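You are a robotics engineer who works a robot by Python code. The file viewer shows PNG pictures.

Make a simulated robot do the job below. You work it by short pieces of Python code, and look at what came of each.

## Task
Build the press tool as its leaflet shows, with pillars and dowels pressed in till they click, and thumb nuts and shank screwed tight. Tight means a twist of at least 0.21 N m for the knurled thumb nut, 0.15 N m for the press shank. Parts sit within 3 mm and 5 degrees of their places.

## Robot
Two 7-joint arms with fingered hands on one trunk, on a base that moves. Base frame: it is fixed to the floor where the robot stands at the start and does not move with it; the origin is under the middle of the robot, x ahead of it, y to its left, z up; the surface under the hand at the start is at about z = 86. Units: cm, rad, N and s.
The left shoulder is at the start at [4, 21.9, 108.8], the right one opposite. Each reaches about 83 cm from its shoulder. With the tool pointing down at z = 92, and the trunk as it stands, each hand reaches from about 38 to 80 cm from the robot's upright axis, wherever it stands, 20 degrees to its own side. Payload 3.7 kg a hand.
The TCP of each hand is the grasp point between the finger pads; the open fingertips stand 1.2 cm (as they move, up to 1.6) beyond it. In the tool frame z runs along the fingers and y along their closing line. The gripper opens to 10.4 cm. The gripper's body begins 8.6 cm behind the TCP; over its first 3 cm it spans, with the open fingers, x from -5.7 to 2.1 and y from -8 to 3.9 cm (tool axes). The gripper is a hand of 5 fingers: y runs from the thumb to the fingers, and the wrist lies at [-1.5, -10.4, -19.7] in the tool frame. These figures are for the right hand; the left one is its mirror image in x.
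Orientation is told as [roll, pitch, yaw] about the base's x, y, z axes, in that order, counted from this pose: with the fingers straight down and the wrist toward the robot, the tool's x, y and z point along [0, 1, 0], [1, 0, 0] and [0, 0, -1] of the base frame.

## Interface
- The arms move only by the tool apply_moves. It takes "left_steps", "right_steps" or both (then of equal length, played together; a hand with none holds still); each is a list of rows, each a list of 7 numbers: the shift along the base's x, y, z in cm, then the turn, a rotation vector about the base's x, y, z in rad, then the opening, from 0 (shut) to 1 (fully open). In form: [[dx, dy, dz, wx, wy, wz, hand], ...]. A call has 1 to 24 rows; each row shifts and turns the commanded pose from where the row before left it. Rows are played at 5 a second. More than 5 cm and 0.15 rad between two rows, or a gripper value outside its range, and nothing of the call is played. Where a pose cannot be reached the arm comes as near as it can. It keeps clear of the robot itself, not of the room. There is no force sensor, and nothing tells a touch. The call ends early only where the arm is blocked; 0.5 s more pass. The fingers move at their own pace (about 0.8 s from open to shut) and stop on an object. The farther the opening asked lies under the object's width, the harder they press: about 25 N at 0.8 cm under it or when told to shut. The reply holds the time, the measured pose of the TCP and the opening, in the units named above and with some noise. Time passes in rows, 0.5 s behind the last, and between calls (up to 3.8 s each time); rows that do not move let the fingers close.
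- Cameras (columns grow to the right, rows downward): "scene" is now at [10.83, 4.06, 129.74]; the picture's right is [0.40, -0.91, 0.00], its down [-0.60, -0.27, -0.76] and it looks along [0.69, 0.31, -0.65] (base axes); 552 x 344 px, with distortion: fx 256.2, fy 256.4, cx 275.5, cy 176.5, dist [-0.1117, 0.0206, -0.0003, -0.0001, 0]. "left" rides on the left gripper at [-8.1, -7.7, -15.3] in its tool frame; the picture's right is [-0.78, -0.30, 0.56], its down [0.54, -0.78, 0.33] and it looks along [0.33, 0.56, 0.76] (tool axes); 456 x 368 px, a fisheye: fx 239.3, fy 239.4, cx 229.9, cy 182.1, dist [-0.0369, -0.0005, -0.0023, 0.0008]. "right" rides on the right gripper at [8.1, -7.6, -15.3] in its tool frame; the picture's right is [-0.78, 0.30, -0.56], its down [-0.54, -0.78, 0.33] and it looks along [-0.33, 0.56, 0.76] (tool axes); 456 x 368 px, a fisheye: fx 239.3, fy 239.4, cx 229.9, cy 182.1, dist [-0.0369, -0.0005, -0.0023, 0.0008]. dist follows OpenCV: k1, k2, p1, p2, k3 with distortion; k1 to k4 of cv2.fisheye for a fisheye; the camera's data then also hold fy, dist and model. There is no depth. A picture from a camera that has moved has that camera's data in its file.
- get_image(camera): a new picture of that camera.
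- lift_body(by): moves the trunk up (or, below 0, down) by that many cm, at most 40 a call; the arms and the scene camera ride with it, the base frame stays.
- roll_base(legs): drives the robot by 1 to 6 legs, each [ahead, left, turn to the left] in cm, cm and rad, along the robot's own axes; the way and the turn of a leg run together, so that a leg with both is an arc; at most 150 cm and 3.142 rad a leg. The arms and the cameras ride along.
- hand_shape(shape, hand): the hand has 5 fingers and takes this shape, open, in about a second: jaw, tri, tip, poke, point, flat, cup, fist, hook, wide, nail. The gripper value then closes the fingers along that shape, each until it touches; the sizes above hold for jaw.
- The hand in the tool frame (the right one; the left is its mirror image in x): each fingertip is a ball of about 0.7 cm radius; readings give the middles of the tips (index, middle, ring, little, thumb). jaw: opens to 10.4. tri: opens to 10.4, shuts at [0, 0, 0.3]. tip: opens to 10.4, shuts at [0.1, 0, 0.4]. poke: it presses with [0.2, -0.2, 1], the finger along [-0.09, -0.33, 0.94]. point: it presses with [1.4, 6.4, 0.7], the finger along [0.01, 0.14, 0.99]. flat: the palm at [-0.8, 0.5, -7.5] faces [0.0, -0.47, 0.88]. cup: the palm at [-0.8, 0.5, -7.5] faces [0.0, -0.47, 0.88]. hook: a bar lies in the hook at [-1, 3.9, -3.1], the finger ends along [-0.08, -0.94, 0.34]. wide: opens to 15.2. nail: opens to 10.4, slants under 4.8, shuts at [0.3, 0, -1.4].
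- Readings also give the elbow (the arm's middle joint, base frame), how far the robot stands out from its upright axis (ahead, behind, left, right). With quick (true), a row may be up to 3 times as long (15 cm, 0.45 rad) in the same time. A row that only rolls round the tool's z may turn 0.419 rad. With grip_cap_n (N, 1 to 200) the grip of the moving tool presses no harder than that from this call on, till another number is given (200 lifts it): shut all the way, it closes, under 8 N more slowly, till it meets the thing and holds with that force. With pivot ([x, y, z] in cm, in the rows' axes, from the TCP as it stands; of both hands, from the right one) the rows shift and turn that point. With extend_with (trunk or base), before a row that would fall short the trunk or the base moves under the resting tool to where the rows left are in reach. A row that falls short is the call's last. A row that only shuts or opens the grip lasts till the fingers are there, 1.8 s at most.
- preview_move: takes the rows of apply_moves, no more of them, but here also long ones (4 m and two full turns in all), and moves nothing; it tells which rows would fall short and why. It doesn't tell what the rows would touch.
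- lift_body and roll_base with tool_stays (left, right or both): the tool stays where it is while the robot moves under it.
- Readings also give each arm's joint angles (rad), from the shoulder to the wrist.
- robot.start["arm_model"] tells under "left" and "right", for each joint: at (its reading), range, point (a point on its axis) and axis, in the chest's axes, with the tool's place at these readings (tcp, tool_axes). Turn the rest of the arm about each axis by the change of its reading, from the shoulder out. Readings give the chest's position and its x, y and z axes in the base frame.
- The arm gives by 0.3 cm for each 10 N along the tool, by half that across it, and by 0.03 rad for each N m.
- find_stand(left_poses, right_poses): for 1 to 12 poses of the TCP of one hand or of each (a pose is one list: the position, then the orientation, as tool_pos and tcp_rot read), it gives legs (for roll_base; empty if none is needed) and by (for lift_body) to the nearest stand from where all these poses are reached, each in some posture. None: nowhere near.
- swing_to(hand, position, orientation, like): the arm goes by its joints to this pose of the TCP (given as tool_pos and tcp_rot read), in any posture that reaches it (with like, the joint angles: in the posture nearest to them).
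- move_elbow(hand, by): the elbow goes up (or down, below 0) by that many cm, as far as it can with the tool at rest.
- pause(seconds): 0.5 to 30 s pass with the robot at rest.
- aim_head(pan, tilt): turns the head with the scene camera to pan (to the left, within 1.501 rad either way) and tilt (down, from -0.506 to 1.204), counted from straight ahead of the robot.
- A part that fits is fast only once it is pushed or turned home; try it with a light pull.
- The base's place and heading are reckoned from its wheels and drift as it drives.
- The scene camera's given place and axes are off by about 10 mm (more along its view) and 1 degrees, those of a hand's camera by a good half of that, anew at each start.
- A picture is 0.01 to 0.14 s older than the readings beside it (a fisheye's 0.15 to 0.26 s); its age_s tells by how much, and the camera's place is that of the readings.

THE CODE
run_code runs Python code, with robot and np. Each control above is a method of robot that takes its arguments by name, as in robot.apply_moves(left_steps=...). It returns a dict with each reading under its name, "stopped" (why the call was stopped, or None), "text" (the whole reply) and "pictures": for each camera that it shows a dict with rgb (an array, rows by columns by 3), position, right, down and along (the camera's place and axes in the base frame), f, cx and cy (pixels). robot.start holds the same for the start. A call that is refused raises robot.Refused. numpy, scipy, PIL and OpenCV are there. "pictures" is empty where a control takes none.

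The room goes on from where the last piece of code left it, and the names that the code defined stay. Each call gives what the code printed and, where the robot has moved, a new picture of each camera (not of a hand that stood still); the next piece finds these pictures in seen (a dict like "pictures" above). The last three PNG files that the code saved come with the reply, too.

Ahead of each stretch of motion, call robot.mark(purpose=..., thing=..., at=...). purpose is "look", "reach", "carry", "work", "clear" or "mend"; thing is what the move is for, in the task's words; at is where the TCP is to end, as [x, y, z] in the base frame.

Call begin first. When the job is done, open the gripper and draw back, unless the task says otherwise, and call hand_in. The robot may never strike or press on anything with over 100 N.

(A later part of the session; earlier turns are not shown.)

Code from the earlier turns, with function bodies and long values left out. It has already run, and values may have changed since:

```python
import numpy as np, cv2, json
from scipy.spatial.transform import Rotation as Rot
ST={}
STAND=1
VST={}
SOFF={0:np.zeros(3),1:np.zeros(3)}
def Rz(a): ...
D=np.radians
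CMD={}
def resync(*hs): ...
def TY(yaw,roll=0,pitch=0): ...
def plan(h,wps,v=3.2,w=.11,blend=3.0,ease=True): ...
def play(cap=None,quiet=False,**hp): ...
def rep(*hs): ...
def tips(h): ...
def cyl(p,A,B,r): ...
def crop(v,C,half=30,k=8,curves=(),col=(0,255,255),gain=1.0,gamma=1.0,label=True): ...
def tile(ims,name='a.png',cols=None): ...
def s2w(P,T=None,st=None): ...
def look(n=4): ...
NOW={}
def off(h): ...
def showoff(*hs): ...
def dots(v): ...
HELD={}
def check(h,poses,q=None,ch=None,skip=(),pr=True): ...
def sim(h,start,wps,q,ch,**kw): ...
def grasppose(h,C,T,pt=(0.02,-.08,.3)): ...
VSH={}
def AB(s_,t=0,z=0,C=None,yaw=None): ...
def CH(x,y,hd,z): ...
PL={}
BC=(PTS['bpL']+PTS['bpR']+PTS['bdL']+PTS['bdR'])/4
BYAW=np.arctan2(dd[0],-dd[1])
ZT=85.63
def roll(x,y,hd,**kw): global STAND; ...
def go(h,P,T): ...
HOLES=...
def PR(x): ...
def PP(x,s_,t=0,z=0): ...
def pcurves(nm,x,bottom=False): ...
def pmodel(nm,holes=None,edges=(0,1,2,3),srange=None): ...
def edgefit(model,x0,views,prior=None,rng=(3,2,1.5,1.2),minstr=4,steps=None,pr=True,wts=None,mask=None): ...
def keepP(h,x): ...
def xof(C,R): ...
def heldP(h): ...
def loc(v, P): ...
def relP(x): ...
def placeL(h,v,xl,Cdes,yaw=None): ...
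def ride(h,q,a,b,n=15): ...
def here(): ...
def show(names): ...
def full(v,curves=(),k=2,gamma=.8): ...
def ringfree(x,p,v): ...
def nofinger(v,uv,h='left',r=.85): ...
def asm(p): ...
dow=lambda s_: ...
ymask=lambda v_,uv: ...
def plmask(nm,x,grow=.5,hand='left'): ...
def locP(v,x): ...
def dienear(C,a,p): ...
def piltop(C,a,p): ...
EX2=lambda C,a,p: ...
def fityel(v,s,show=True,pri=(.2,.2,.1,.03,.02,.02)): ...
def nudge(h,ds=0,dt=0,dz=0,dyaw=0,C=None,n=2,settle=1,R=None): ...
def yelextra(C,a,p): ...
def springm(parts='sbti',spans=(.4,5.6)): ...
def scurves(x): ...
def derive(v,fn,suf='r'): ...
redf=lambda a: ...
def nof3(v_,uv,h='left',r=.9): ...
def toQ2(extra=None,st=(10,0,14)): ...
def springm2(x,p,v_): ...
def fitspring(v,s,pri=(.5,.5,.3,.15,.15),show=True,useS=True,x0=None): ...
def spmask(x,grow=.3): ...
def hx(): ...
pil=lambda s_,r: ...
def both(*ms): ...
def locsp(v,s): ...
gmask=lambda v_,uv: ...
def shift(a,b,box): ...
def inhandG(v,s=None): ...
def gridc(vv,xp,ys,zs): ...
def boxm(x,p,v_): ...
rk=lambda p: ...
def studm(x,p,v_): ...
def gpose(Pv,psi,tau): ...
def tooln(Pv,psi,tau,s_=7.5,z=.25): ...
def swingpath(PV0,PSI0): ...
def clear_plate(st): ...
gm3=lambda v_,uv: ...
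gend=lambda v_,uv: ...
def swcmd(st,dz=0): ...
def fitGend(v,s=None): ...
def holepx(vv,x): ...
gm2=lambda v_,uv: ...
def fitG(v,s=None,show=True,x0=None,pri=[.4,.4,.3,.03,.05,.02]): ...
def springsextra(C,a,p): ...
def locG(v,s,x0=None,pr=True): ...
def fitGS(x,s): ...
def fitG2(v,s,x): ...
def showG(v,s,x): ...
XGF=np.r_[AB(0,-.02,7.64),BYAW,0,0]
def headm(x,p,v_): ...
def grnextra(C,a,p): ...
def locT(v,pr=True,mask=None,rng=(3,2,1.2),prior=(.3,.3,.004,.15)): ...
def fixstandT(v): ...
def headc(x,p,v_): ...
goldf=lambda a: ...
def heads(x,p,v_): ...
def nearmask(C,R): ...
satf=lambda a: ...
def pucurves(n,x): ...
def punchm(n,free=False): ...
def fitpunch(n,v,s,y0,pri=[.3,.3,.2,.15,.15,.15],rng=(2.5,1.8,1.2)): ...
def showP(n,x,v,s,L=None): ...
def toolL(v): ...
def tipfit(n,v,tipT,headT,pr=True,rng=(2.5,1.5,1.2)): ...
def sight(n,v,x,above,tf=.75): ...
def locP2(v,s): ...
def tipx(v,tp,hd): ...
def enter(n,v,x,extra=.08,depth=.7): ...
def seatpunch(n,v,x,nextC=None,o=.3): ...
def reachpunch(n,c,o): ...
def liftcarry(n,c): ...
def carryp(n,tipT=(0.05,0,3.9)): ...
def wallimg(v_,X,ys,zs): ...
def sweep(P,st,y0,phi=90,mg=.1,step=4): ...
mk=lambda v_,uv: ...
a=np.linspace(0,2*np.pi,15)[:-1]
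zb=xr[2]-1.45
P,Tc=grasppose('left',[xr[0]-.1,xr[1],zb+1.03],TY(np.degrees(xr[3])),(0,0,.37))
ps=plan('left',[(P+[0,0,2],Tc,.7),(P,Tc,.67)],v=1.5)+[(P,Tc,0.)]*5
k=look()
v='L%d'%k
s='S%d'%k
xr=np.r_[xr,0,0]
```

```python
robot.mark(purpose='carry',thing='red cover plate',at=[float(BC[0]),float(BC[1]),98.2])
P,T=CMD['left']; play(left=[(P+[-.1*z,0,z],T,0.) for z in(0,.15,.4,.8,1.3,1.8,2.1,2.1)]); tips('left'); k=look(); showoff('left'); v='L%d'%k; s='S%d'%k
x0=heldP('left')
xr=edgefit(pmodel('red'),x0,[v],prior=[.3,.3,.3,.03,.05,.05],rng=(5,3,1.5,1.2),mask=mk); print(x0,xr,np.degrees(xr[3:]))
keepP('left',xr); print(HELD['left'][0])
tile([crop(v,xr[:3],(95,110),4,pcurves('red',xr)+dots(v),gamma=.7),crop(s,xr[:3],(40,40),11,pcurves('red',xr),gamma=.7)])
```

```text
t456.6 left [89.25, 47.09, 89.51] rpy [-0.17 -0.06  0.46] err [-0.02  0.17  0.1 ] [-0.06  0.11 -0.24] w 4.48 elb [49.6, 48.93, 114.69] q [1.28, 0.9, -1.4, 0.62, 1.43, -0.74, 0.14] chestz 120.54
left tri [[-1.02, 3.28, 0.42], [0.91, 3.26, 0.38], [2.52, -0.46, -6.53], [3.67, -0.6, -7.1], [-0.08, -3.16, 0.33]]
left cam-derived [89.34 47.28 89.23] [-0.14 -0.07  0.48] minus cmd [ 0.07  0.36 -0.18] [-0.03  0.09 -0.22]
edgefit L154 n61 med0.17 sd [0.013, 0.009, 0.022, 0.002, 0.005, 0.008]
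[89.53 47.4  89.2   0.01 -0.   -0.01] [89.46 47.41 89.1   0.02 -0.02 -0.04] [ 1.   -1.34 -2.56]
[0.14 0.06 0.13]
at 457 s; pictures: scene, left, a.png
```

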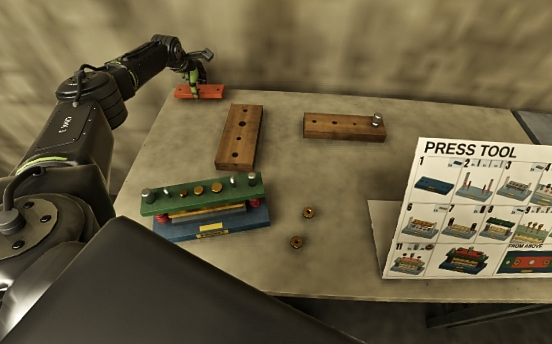

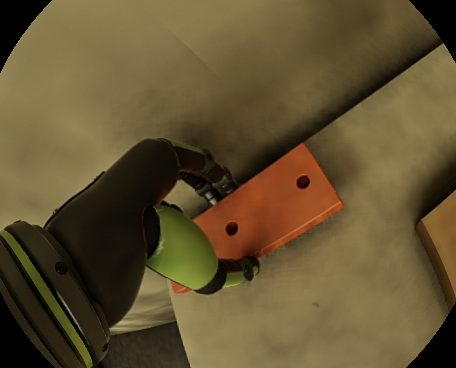

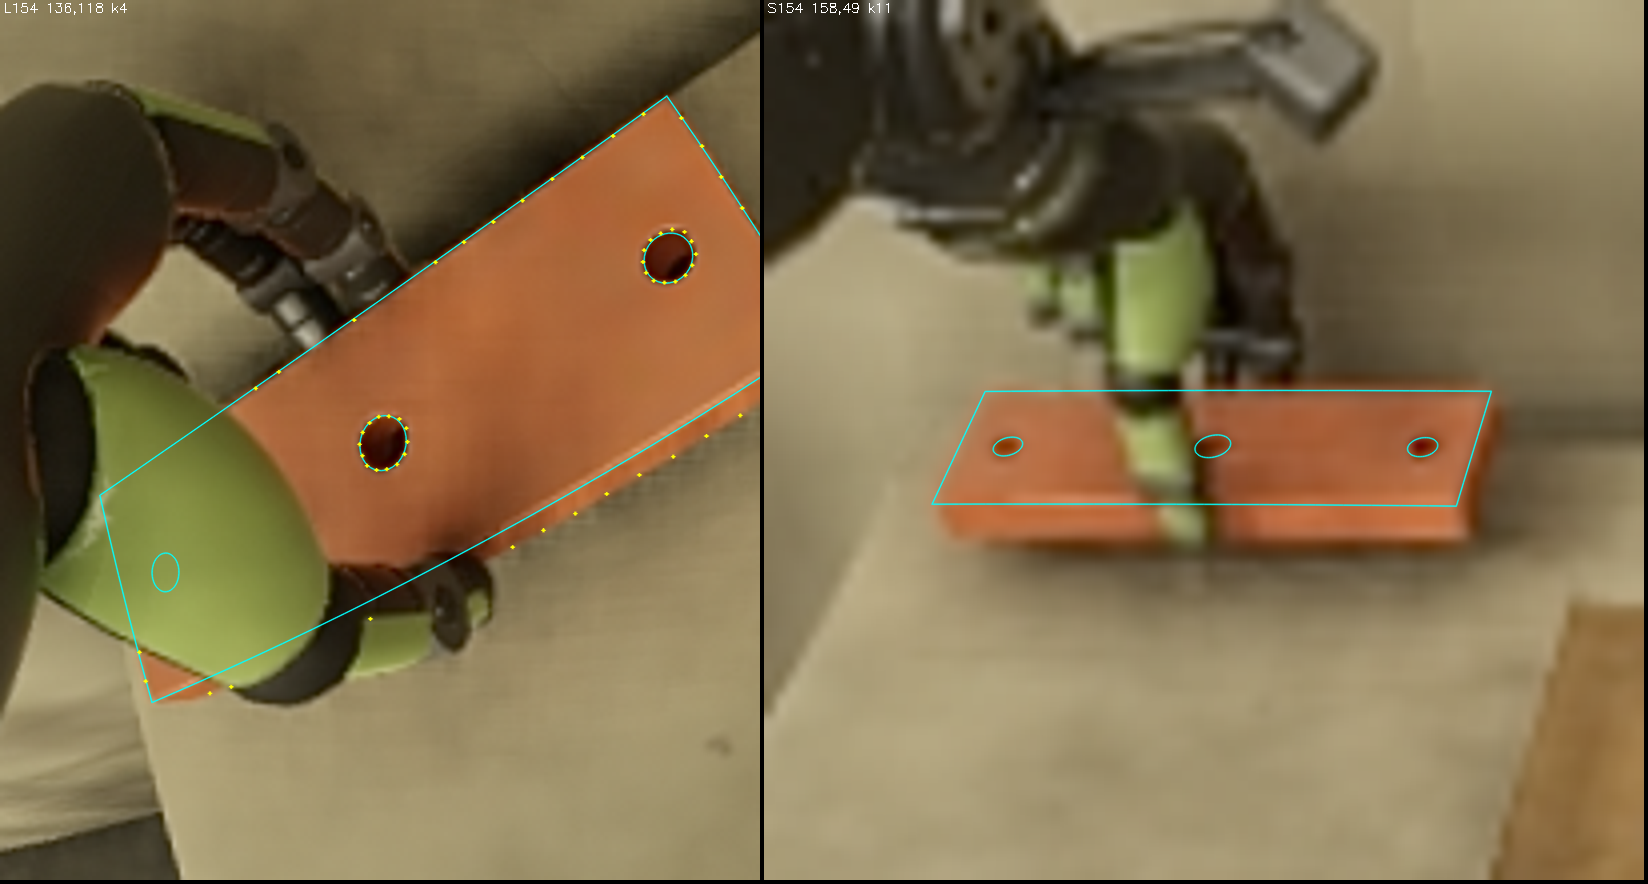

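```python
xb=edgefit(pmodel('red'),np.r_[89.9,47.12,86.95,.014,0,0],['L153'],prior=[.3,.3,.3,.03,.05,.05],rng=(2,1.5,1.2),mask=mk); print('level plate reads',np.degrees(xb[3:]),xb[:3])
a=here(); Q3=(6,0,14,a[3])
rel=Rz(-D(Q3[2]))@(BC+[1.0,0,0]-[Q3[0],Q3[1],0]); Pr=Rz(D(a[2]))@rel+[a[0],a[1],0]; Pr[2]=103.8; Tr=TY(np.degrees(BYAW)-Q3[2]+a[2]); print(Pr)
P,Tc=go('left',Pr,Tr); P0,T0_=CMD['left']
ps=plan('left',[(P0+[-2,-1,7],T0_,0.),(P,Tc,0.)],v=2.4,w=.08,blend=5); Q=check('left',ps)
end=ride('left',Q[-1],a,Q3); ride('right',ST['right_joint angles'],a,Q3)
print(sim('left',end,[(BC+[0,0,9.7],TY(16.3),0.)],Q[-1],CH(*Q3))[0])
```

```text
edgefit L153 n61 med0.13 sd [0.013, 0.008, 0.022, 0.002, 0.004, 0.008]
level plate reads [ 0.91  0.27 -1.73] [89.88 47.12 86.94]
[ 62.24  18.7  103.8 ]
left 21 rows; clear: leaf 16.5(cam,20), wall 0.9(hand,0) | margin 0.37 j4 | end q [ 1.55  1.02 -1.43  2.15  1.03 -1.43  1.19] phi 86 elb [ 49.  52. 120.] miss 0.0
ride left  end [ 46.78  32.39 104.15] yaw 17
ride right  end [ 44.66 -28.46 125.07] yaw -11
left 4 rows; clear: leaf 25.3(cam,1), studL 3.9(hand,3) | margin 0.33 j4 | end q [ 1.43  1.06 -1.51  2.19  0.87 -1.32  1.24] phi 89 elb [ 15.  53. 118.] miss 0.0
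[ 1.43  1.06 -1.51  2.19  0.87 -1.32  1.24]
at 457 s; pictures: none, as the robot has not moved
```

```python
play(left=ps); print(ST['left_fingertips'][:2],ST['left_fingertips'][4])
roll(*Q3[:3]); resync(); SOFF[STAND]=SOFF[15].copy(); k=look(); rep('left'); tips('left'); v='L%d'%k; s='S%d'%k
x0=heldP('left'); print(relP(x0))
tile([crop(v,x0[:3],(115,130),3,pcurves('red',x0)+pcurves('grn',XGF),gamma=.7),crop(s,x0[:3]-[0,0,6],(75,65),6,pcurves('red',x0)+pcurves('grn',XGF),gamma=.7)])
```

```text
t461.3 left [62.19, 18.28, 104.13] rpy [  0.    -0.17 -18.91] err [ 0.07 -0.06  0.15] [-0.09 -0.07 -0.06] w 4.45 elb [48.32, 51.93, 121.52] q [1.57, 1.02, -1.48, 2.14, 1.02, -1.4, 1.2] chestz 121.2
[[-1.02, 3.28, 0.42], [0.91, 3.26, 0.38]] [0.05, -3.09, 0.28]
rolled in 2.2 s None {} at [ 6.02 -0.2 ] 14.7 stands out [54.1, 30.7, 54.5, 59.7]
t463.5 left [46.31, 32.88, 103.77] rpy [-0.06  0.   17.36] err [0. 0. 0.] [0. 0. 0.] w 4.43 elb [15.4, 51.81, 121.22] q [1.57, 1.02, -1.48, 2.14, 1.02, -1.4, 1.2] chestz 121.23
left tri [[-1.02, 3.28, 0.42], [0.91, 3.26, 0.38], [2.52, -0.46, -6.53], [3.67, -0.6, -7.1], [0.05, -3.09, 0.28]]
('s 0.34 t 0.95 z 15.12 yaw 0.96 tilt', array([-1.11, -2.38]))
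at 464 s; pictures: scene, right, left, a.png
```

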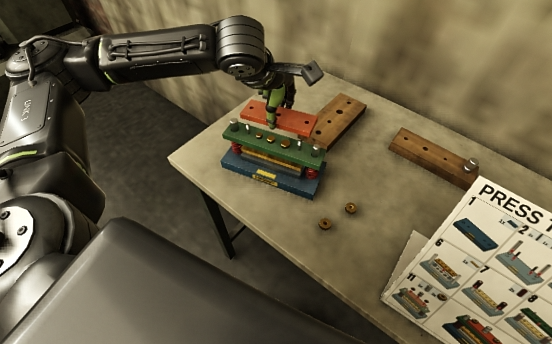

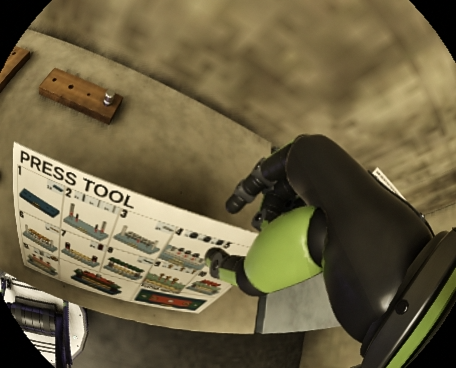

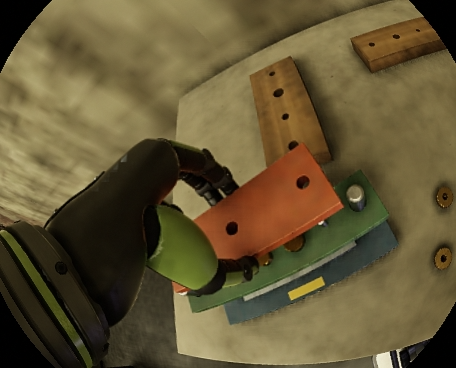

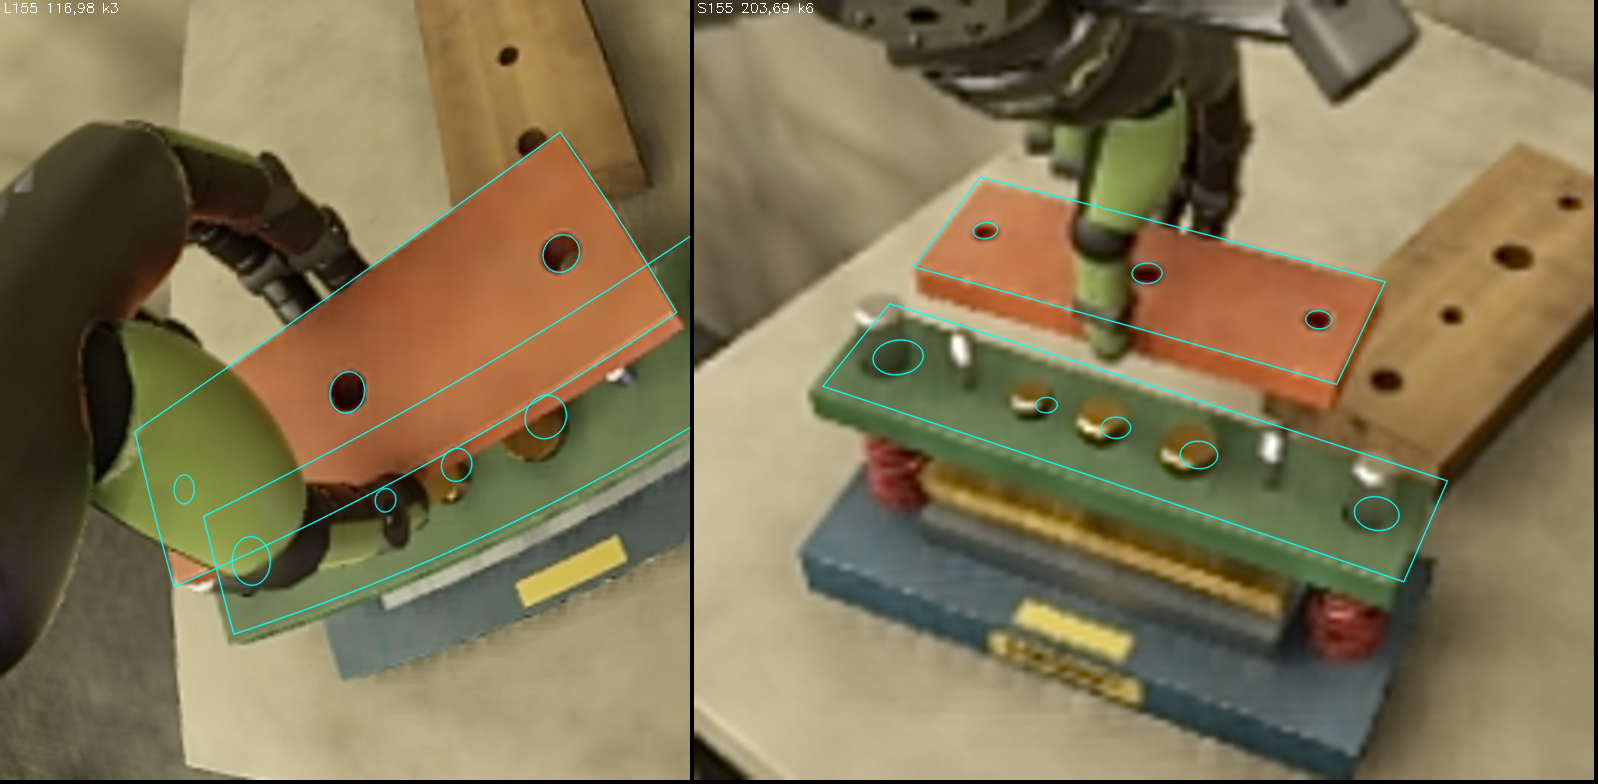

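```python
fixstandT(s)
x0=heldP('left')
def locR(v,s,x0):
    locT(v,mask=both(plmask('red',x0,.4),nearmask(x0[:3]-[0,0,0],3.)) if False else plmask('red',x0,.5),rng=(4,2,1.2)); locT(s,mask=plmask('red',x0,.3))
def locx(v,x): return xof(loc(v,x[:3]),Rz(-VSH[v][1])@PR(x))
locR(v,s,x0)
def fitR(v,s,x0):
    xl=edgefit(pmodel('red'),locx(v,x0),[v],prior=[.3,.3,.3,.03,.05,.05],rng=(3,1.5,1.2),mask=mk); print('own  ',relP(xl)); dv=dots(v)
    xs=edgefit(pmodel('red'),xl,[s],prior=[.3,.3,.3,.03,.05,.05],rng=(2,1.5,1.2)); print('scene',relP(xs))
    xj=edgefit(pmodel('red'),xl,[v,s],prior=[.3,.3,.3,.03,.05,.05],rng=(2,1.5,1.2),mask=mk); print('both ',relP(xj))
    return xl,xs,xj
xl,xs,xj=fitR(v,s,x0)
def showR(v,s,x):
    st=lambda p:[(c_,(255,0,255)) for s_ in(-6.6,6.6) for c_ in cyl(p,AB(s_,0,7.64),AB(s_,0,10.65),.4)]
    tile([crop(v,x[:3]+[0,0,-2],(115,110),4,lambda p:pcurves('red',x)+pcurves('grn',XGF)[:4]+st(p),gamma=.7),crop(s,x[:3]-[0,0,2],(60,42),8,lambda p:pcurves('red',x)+pcurves('grn',XGF)[:4]+st(p),gamma=.7)])
showR(v,s,xj)
```

```text
locT S155 [-0.44  0.32 -0.01] 0.24 deg n 146 sd [0.01 0.02 0.01]
locT S155 [ 0.02  0.   -0.  ] 0.02 deg n 146 sd [0.01 0.02 0.01]
stand 17 [ 0.58 -0.52] -0.876162137563202
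locT L155 [0.02 0.06 0.02] 0.23 deg n 98 sd [0.01 0.02 0.03]
locT S155 [ 0.09  0.07 -0.14] -0.02 deg n 146 sd [0.04 0.04 0.06]
edgefit L155 n61 med0.21 sd [0.013, 0.012, 0.024, 0.003, 0.004, 0.009]
own   ('s 0.80 t 1.26 z 15.03 yaw 0.28 tilt', array([-1.64, -2.43]))
edgefit S155 n100 med0.11 sd [0.11, 0.08, 0.12, 0.008, 0.008, 0.009]
scene ('s 0.75 t 1.30 z 15.09 yaw 0.20 tilt', array([-1.74, -0.79]))
edgefit L155 n61 med0.30 S155 n100 med0.19 sd [0.012, 0.011, 0.019, 0.002, 0.003, 0.006]
both  ('s 0.79 t 1.25 z 15.11 yaw 0.15 tilt', array([-1.74, -1.3 ]))
at 464 s; pictures: a.png
```

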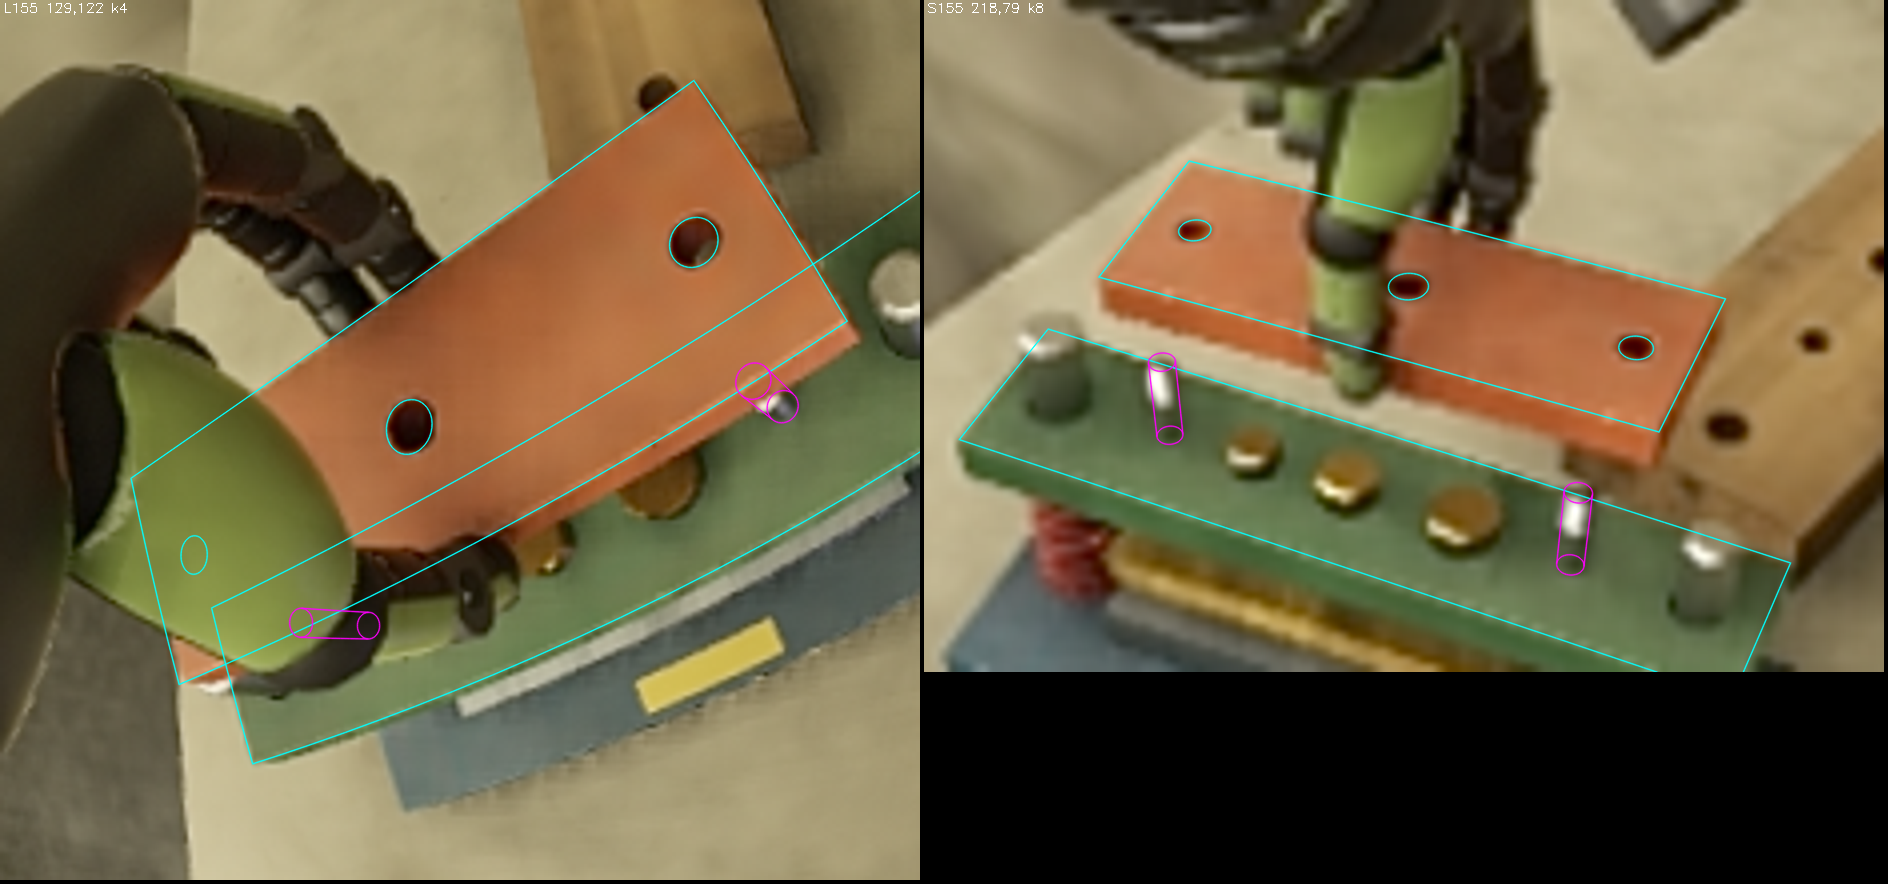

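```python
print(relP(XGF))
xu=np.r_[xj[:3],BYAW+D(.22),D(-1.8),D(-.75)]
P,Tc=placeL('left',v,xu,AB(0,0,12.55)); P0=CMD['left'][0]
ps=plan('left',[(P+[0,0,1.],Tc,0.),(P,Tc,0.)],v=.9,w=.04,blend=.6); ps+=ps[-1:]*2
Pw,Tw=s2w(*NOW['left']); d,a,c=VSH[v]; HELD['left']=(Tw.T@(Rz(a)@(xu[:3]-c)+c+d-Pw),Tw.T@Rz(a)@PR(xu))
play(left=ps); k=look(); v='L%d'%k; s='S%d'%k; tips('left')
x0=heldP('left'); locR(v,s,x0); print('held ',relP(locx(v,x0))); xl,xs,xj=fitR(v,s,x0); showR(v,s,xj)
```

```text
('s 0.00 t -0.02 z 7.64 yaw 0.00 tilt', array([0., 0.]))
t466.0 left [44.66, 33.24, 101.13] rpy [ 1.66  0.86 17.25] err [-0.23 -0.02 -0.08] [-0.1   0.07  0.09] w 4.43 elb [14.61, 52.32, 120.4] q [1.52, 1.05, -1.51, 2.18, 0.96, -1.39, 1.22] chestz 121.17
left tri [[-1.02, 3.28, 0.42], [0.91, 3.26, 0.38], [2.52, -0.46, -6.53], [3.67, -0.6, -7.1], [0.05, -3.09, 0.28]]
locT L156 [0.13 0.18 0.07] 0.04 deg n 97 sd [0.01 0.01 0.03]
locT S156 [ 0.06  0.   -0.09] -0.01 deg n 119 sd [0.04 0.04 0.07]
held  ('s -0.16 t -0.06 z 12.47 yaw 0.21 tilt', array([-0.08,  0.06]))
edgefit L156 n61 med0.20 sd [0.012, 0.012, 0.024, 0.002, 0.004, 0.008]
own   ('s -0.16 t -0.04 z 12.40 yaw 0.12 tilt', array([ 0.26, -1.78]))
edgefit S156 n99 med0.11 sd [0.129, 0.108, 0.16, 0.009, 0.009, 0.011]
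scene ('s -0.23 t 0.12 z 12.30 yaw 0.39 tilt', array([ 0.03, -0.9 ]))
edgefit L156 n61 med0.20 S156 n99 med0.19 sd [0.011, 0.012, 0.019, 0.002, 0.003, 0.006]
both  ('s -0.14 t -0.05 z 12.45 yaw -0.07 tilt', array([-0.25, -0.79]))
at 466 s; pictures: scene, left, a.png
```

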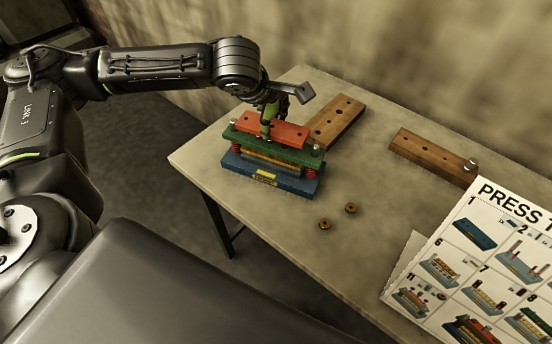

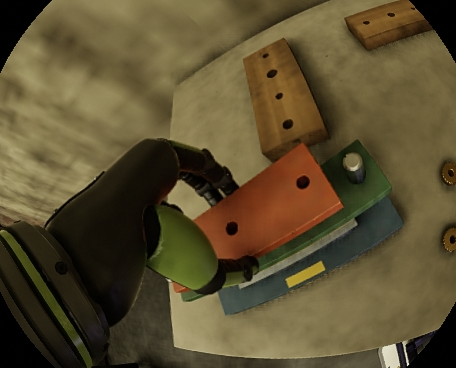

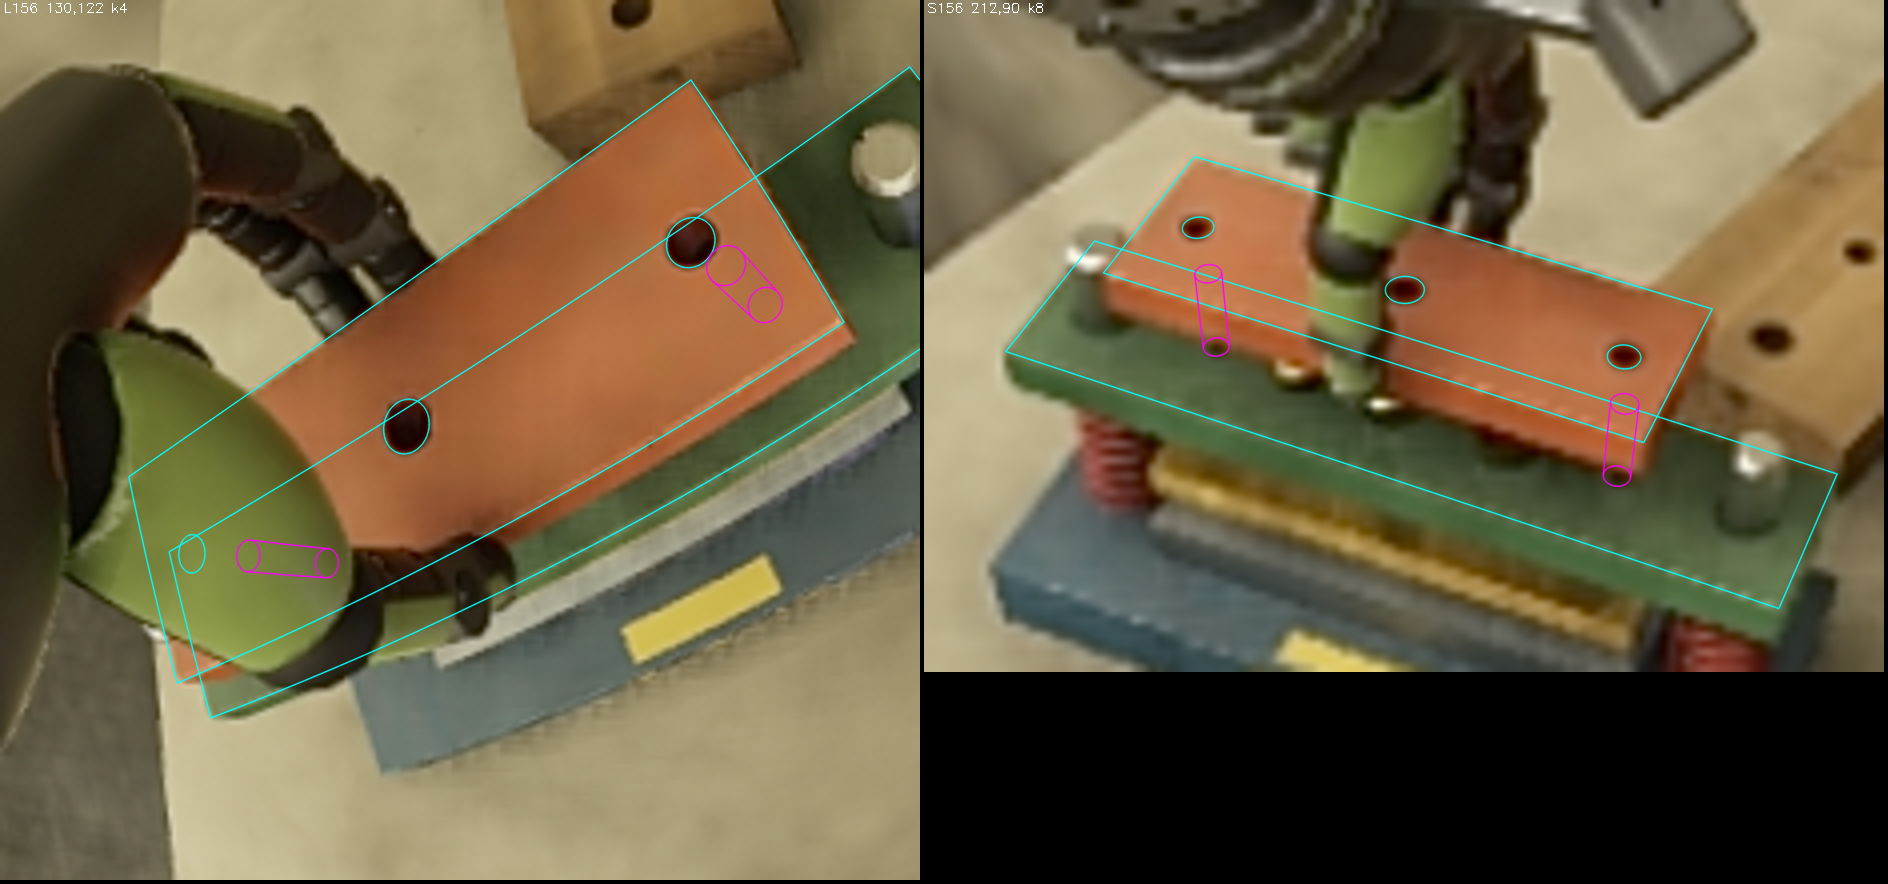

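```python
v,s=nudge('left',ds=.15,dt=.04,dz=-.2,n=2,settle=2)
x0=heldP('left'); locR(v,s,x0); xl,xs,xj=fitR(v,s,x0)
```

```text
left cam-derived [ 45.05  33.28 100.75] [ 1.73  1.01 17.27] minus cmd [ 0.08  0.15 -0.26] [-0.08  0.24  0.11]
locT L157 [ 0.26 -0.02  0.04] 0.14 deg n 97 sd [0.01 0.01 0.03]
locT S157 [ 0.06  0.01 -0.09] -0.02 deg n 119 sd [0.04 0.04 0.07]
edgefit L157 n61 med0.20 sd [0.012, 0.012, 0.024, 0.002, 0.005, 0.008]
own   ('s -0.13 t 0.04 z 12.08 yaw 0.18 tilt', array([ 0.27, -1.78]))
edgefit S157 n100 med0.16 sd [0.12, 0.099, 0.149, 0.009, 0.009, 0.011]
scene ('s -0.10 t 0.19 z 12.13 yaw 0.09 tilt', array([-0.42, -0.33]))
edgefit L157 n61 med0.34 S157 n100 med0.28 sd [0.011, 0.013, 0.021, 0.002, 0.003, 0.007]
both  ('s -0.06 t 0.01 z 12.25 yaw -0.21 tilt', array([-0.6 ,  0.06]))
at 467 s; pictures: scene
```

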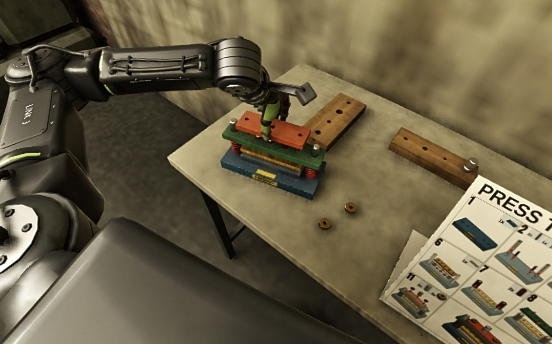

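```python
P,T=CMD['left']; d=AB(.08,-.02,0)-BC; e0=off('left')[0].copy()
play(left=[(P+d-[0,0,z],T,0.) for z in(0.02,.15,.3,.5,.7,.7,.7)],quiet=True); k=look(); v='L%d'%k; s='S%d'%k; print('give',off('left')[0]-e0); tips('left')
x0=heldP('left'); locR(v,s,x0); print('held ',relP(locx(v,x0))); xl,xs,xj=fitR(v,s,x0); showR(v,s,xj)
```

```text
give [-0.16 -0.07  0.16]
left tri [[-1.02, 3.28, 0.42], [0.91, 3.26, 0.38], [2.52, -0.46, -6.53], [3.67, -0.6, -7.1], [-0.11, -3.1, 0.32]]
locT L158 [ 0.16 -0.04  0.18] 0.03 deg n 98 sd [0.01 0.01 0.03]
locT S158 [ 0.07  0.03 -0.12] -0.02 deg n 120 sd [0.04 0.04 0.07]
held  ('s -0.02 t -0.07 z 11.48 yaw 0.26 tilt', array([-0.1 ,  0.15]))
edgefit L158 n61 med0.17 sd [0.012, 0.012, 0.024, 0.002, 0.005, 0.008]
own   ('s 0.02 t -0.05 z 11.40 yaw 0.88 tilt', array([ 0.56, -1.47]))
edgefit S158 n99 med0.11 sd [0.121, 0.1, 0.154, 0.009, 0.01, 0.011]
scene ('s -0.02 t 0.17 z 11.32 yaw 1.11 tilt', array([ 0.43, -0.17]))
edgefit L158 n61 med0.30 S158 n99 med0.20 sd [0.011, 0.012, 0.02, 0.002, 0.003, 0.006]
both  ('s 0.04 t -0.06 z 11.51 yaw 0.66 tilt', array([0.13, 0.37]))
at 468 s; pictures: scene, left, a.png
```

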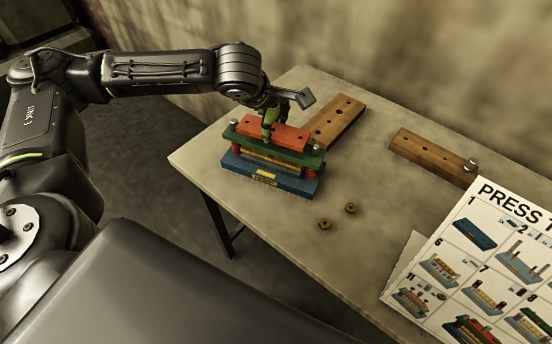

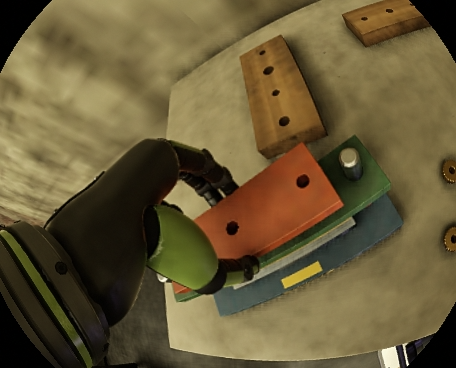

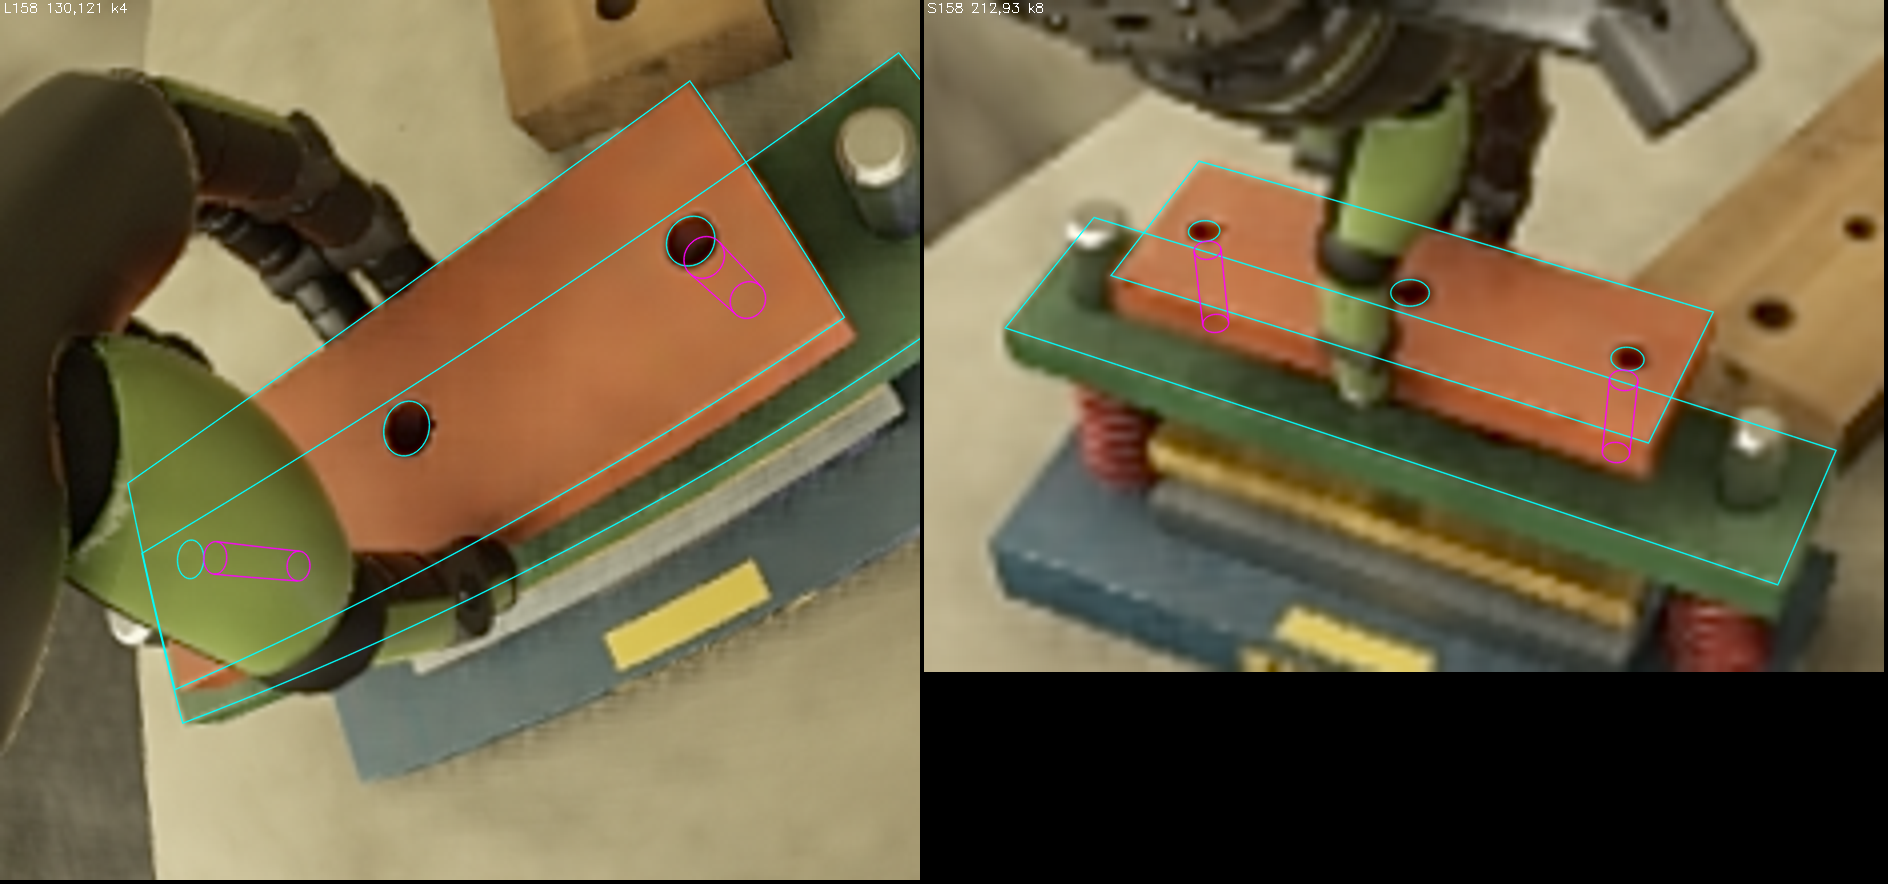

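```python
P,T=CMD['left']; e0=off('left')[0].copy()
play(left=[(P-[0,0,z],T,0.) for z in(.3,.65,1.,1.3,1.55,1.7,1.7,1.7)],quiet=True); k=look(); v='L%d'%k; s='S%d'%k; print('give',off('left')[0]-e0); tips('left')
x0=heldP('left'); locR(v,s,x0); print('held ',relP(locx(v,x0))); xl,xs,xj=fitR(v,s,x0); showR(v,s,xj)
tile([crop(v,PP(xj,6.6),(40,40),10,gamma=.7),crop(s,xj[:3]-[0,0,2],(60,42),10,gamma=.7)],'b.png')
```

```text
give [-0.06  0.11  0.04]
left tri [[-1.02, 3.28, 0.42], [0.91, 3.26, 0.38], [2.52, -0.46, -6.53], [3.67, -0.6, -7.1], [-0.11, -3.1, 0.32]]
locT L159 [0.05 0.01 0.11] 0.09 deg n 98 sd [0.01 0.01 0.02]
locT S159 [ 0.07 -0.02 -0.07] -0.00 deg n 121 sd [0.04 0.04 0.07]
held  ('s -0.08 t -0.01 z 9.89 yaw 0.18 tilt', array([-0.12,  0.11]))
edgefit L159 n61 med0.18 sd [0.012, 0.011, 0.022, 0.002, 0.004, 0.008]
own   ('s -0.03 t 0.01 z 9.81 yaw 1.03 tilt', array([ 0.65, -1.78]))
edgefit S159 n99 med0.21 sd [0.113, 0.09, 0.148, 0.01, 0.011, 0.012]
scene ('s -0.28 t 0.40 z 9.47 yaw 0.76 tilt', array([ 0.21, -1.12]))
edgefit L159 n61 med0.23 S159 n99 med0.31 sd [0.011, 0.012, 0.02, 0.002, 0.004, 0.007]
both  ('s -0.03 t 0.01 z 9.86 yaw 0.86 tilt', array([ 0.36, -0.82]))
at 470 s; pictures: scene, left, a.png
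```

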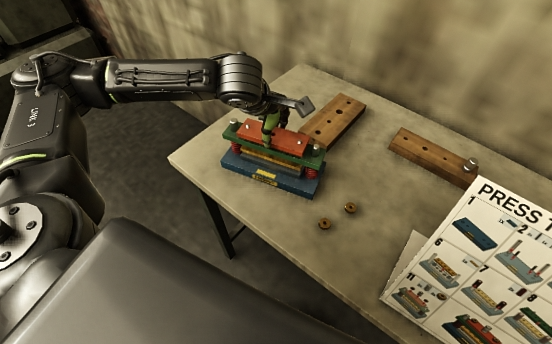

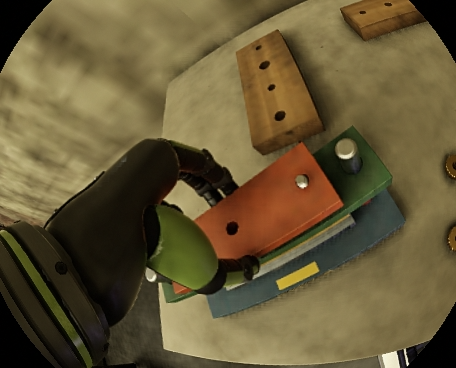

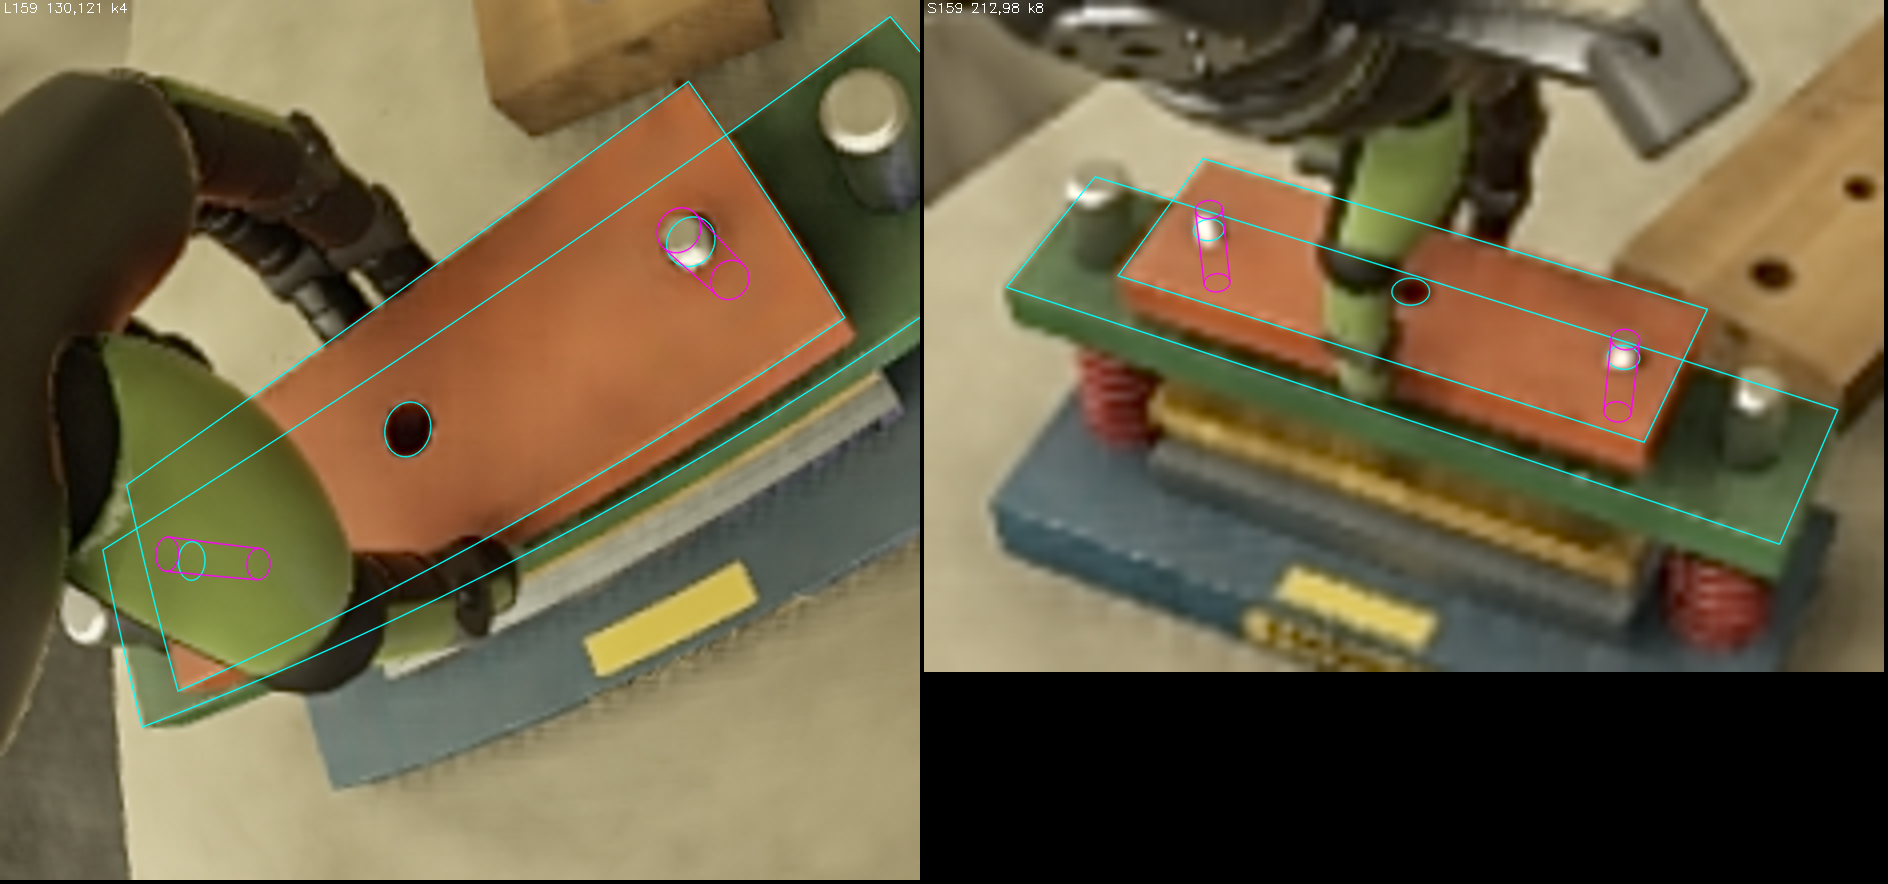

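```python
P,T=CMD['left']; e0=off('left')[0].copy()
play(left=[(P-[0,0,z],T,0.) for z in(.2,.4,.4,.4)],quiet=True); k=look(); v='L%d'%k; s='S%d'%k; print('give',off('left')[0]-e0); tips('left')
x0=heldP('left'); locR(v,s,x0); print('held ',relP(locx(v,x0))); xl,xs,xj=fitR(v,s,x0)
tile([crop(v,PP(xj,6.6),(40,40),10,gamma=.7),crop(s,xj[:3]-[0,0,2],(60,42),10,gamma=.7)],'b.png')
```

```text
give [ 0.15 -0.15  0.36]
left tri [[-0.83, 3.31, 0.41], [0.91, 3.26, 0.38], [2.52, -0.46, -6.53], [3.67, -0.6, -7.1], [0.03, -3.11, 0.3]]
locT L160 [ 0.15 -0.11  0.17] 0.07 deg n 100 sd [0.01 0.01 0.02]
locT S160 [ 0.08 -0.02 -0.07] 0.01 deg n 120 sd [0.04 0.04 0.07]
held  ('s -0.03 t 0.03 z 9.80 yaw 0.20 tilt', array([-0.04, -0.18]))
edgefit L160 n61 med0.15 sd [0.011, 0.011, 0.021, 0.002, 0.004, 0.008]
own   ('s -0.01 t 0.04 z 9.79 yaw 0.83 tilt', array([ 0.9, -1.9]))
edgefit S160 n100 med0.29 sd [0.116, 0.093, 0.151, 0.01, 0.011, 0.012]
scene ('s -0.22 t 0.42 z 9.49 yaw 0.52 tilt', array([ 0.23, -1.35]))
edgefit L160 n61 med0.19 S160 n99 med0.31 sd [0.011, 0.011, 0.019, 0.002, 0.003, 0.007]
both  ('s -0.02 t 0.05 z 9.83 yaw 0.51 tilt', array([ 0.21, -0.65]))
at 471 s; pictures: scene
```

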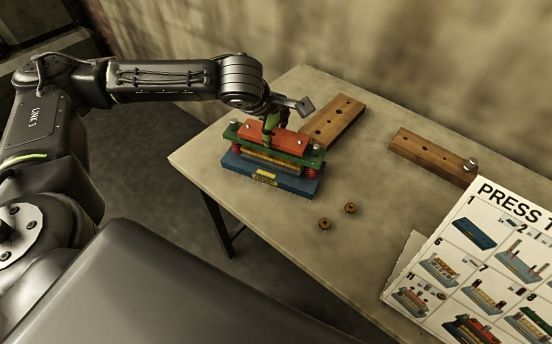

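```python
robot.mark(purpose='clear',thing='red cover plate',at=[float(BC[0]),float(BC[1]),103.])
P,T=CMD['left']; play(left=[(P+[0,0,.1],T,.55),(P+[0,0,.2],T,.66),(P+[0,0,.3],T,.68),(P+[0,0,1.3],T,.68),(P+[0,-.3,3.2],T,.66),(P+[0,-1,4.8],T,.6),(P+[0,-1,4.8],T,.6)]); k=look(); v='L%d'%k; s='S%d'%k
x0=np.r_[AB(0,0,9.8),BYAW+D(.5),0,0]; locR(v,s,x0)
xl=edgefit(lambda x,p,v_:pmodel('red',holes=[1])(np.r_[x,0,0],p,v_),x0[:4],[v],prior=[.3,.3,.3,.03],rng=(3,1.5,1.2),mask=mk); XRF=np.r_[xl,0,0]; print(relP(XRF))
xs=edgefit(lambda x,p,v_:pmodel('red',holes=[1])(np.r_[x,0,0],p,v_),x0[:4],[v,s],prior=[.3,.3,.3,.03],rng=(3,1.5,1.2),mask=mk); print(relP(np.r_[xs,0,0]))
showR(v,s,XRF)
tile([crop(v_,[x_,y_,ZT+.7],(16,16),10,gamma=.6) for x_,y_ in((47.8,10.2),(40.1,12.7)) for v_ in(v,'L155','L151','L143',s)],'b.png',cols=5)
```

```text
t473.0 left [44.82, 32.07, 102.9] rpy [ 1.66  0.97 17.19] err [-0.15  0.02 -0.11] [-0.14  0.18  0.04] w 6.05 elb [15.33, 51.99, 121.13] q [1.57, 1.02, -1.49, 2.19, 1.0, -1.44, 1.23] chestz 121.06
locT L161 [0.09 0.08 0.11] 0.15 deg n 76 sd [0.01 0.01 0.04]
locT S161 [ 0.06 -0.02 -0.05] 0.04 deg n 121 sd [0.04 0.04 0.07]
edgefit L161 n51 med0.28 sd [0.017, 0.018, 0.043, 0.002]
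('s -0.00 t 0.06 z 9.83 yaw 0.27 tilt', array([0., 0.]))
edgefit L161 n51 med0.17 S161 n72 med0.18 sd [0.014, 0.015, 0.027, 0.002]
('s -0.01 t 0.01 z 9.95 yaw 0.40 tilt', array([0., 0.]))
at 473 s; pictures: scene, left, a.png, b.png
```

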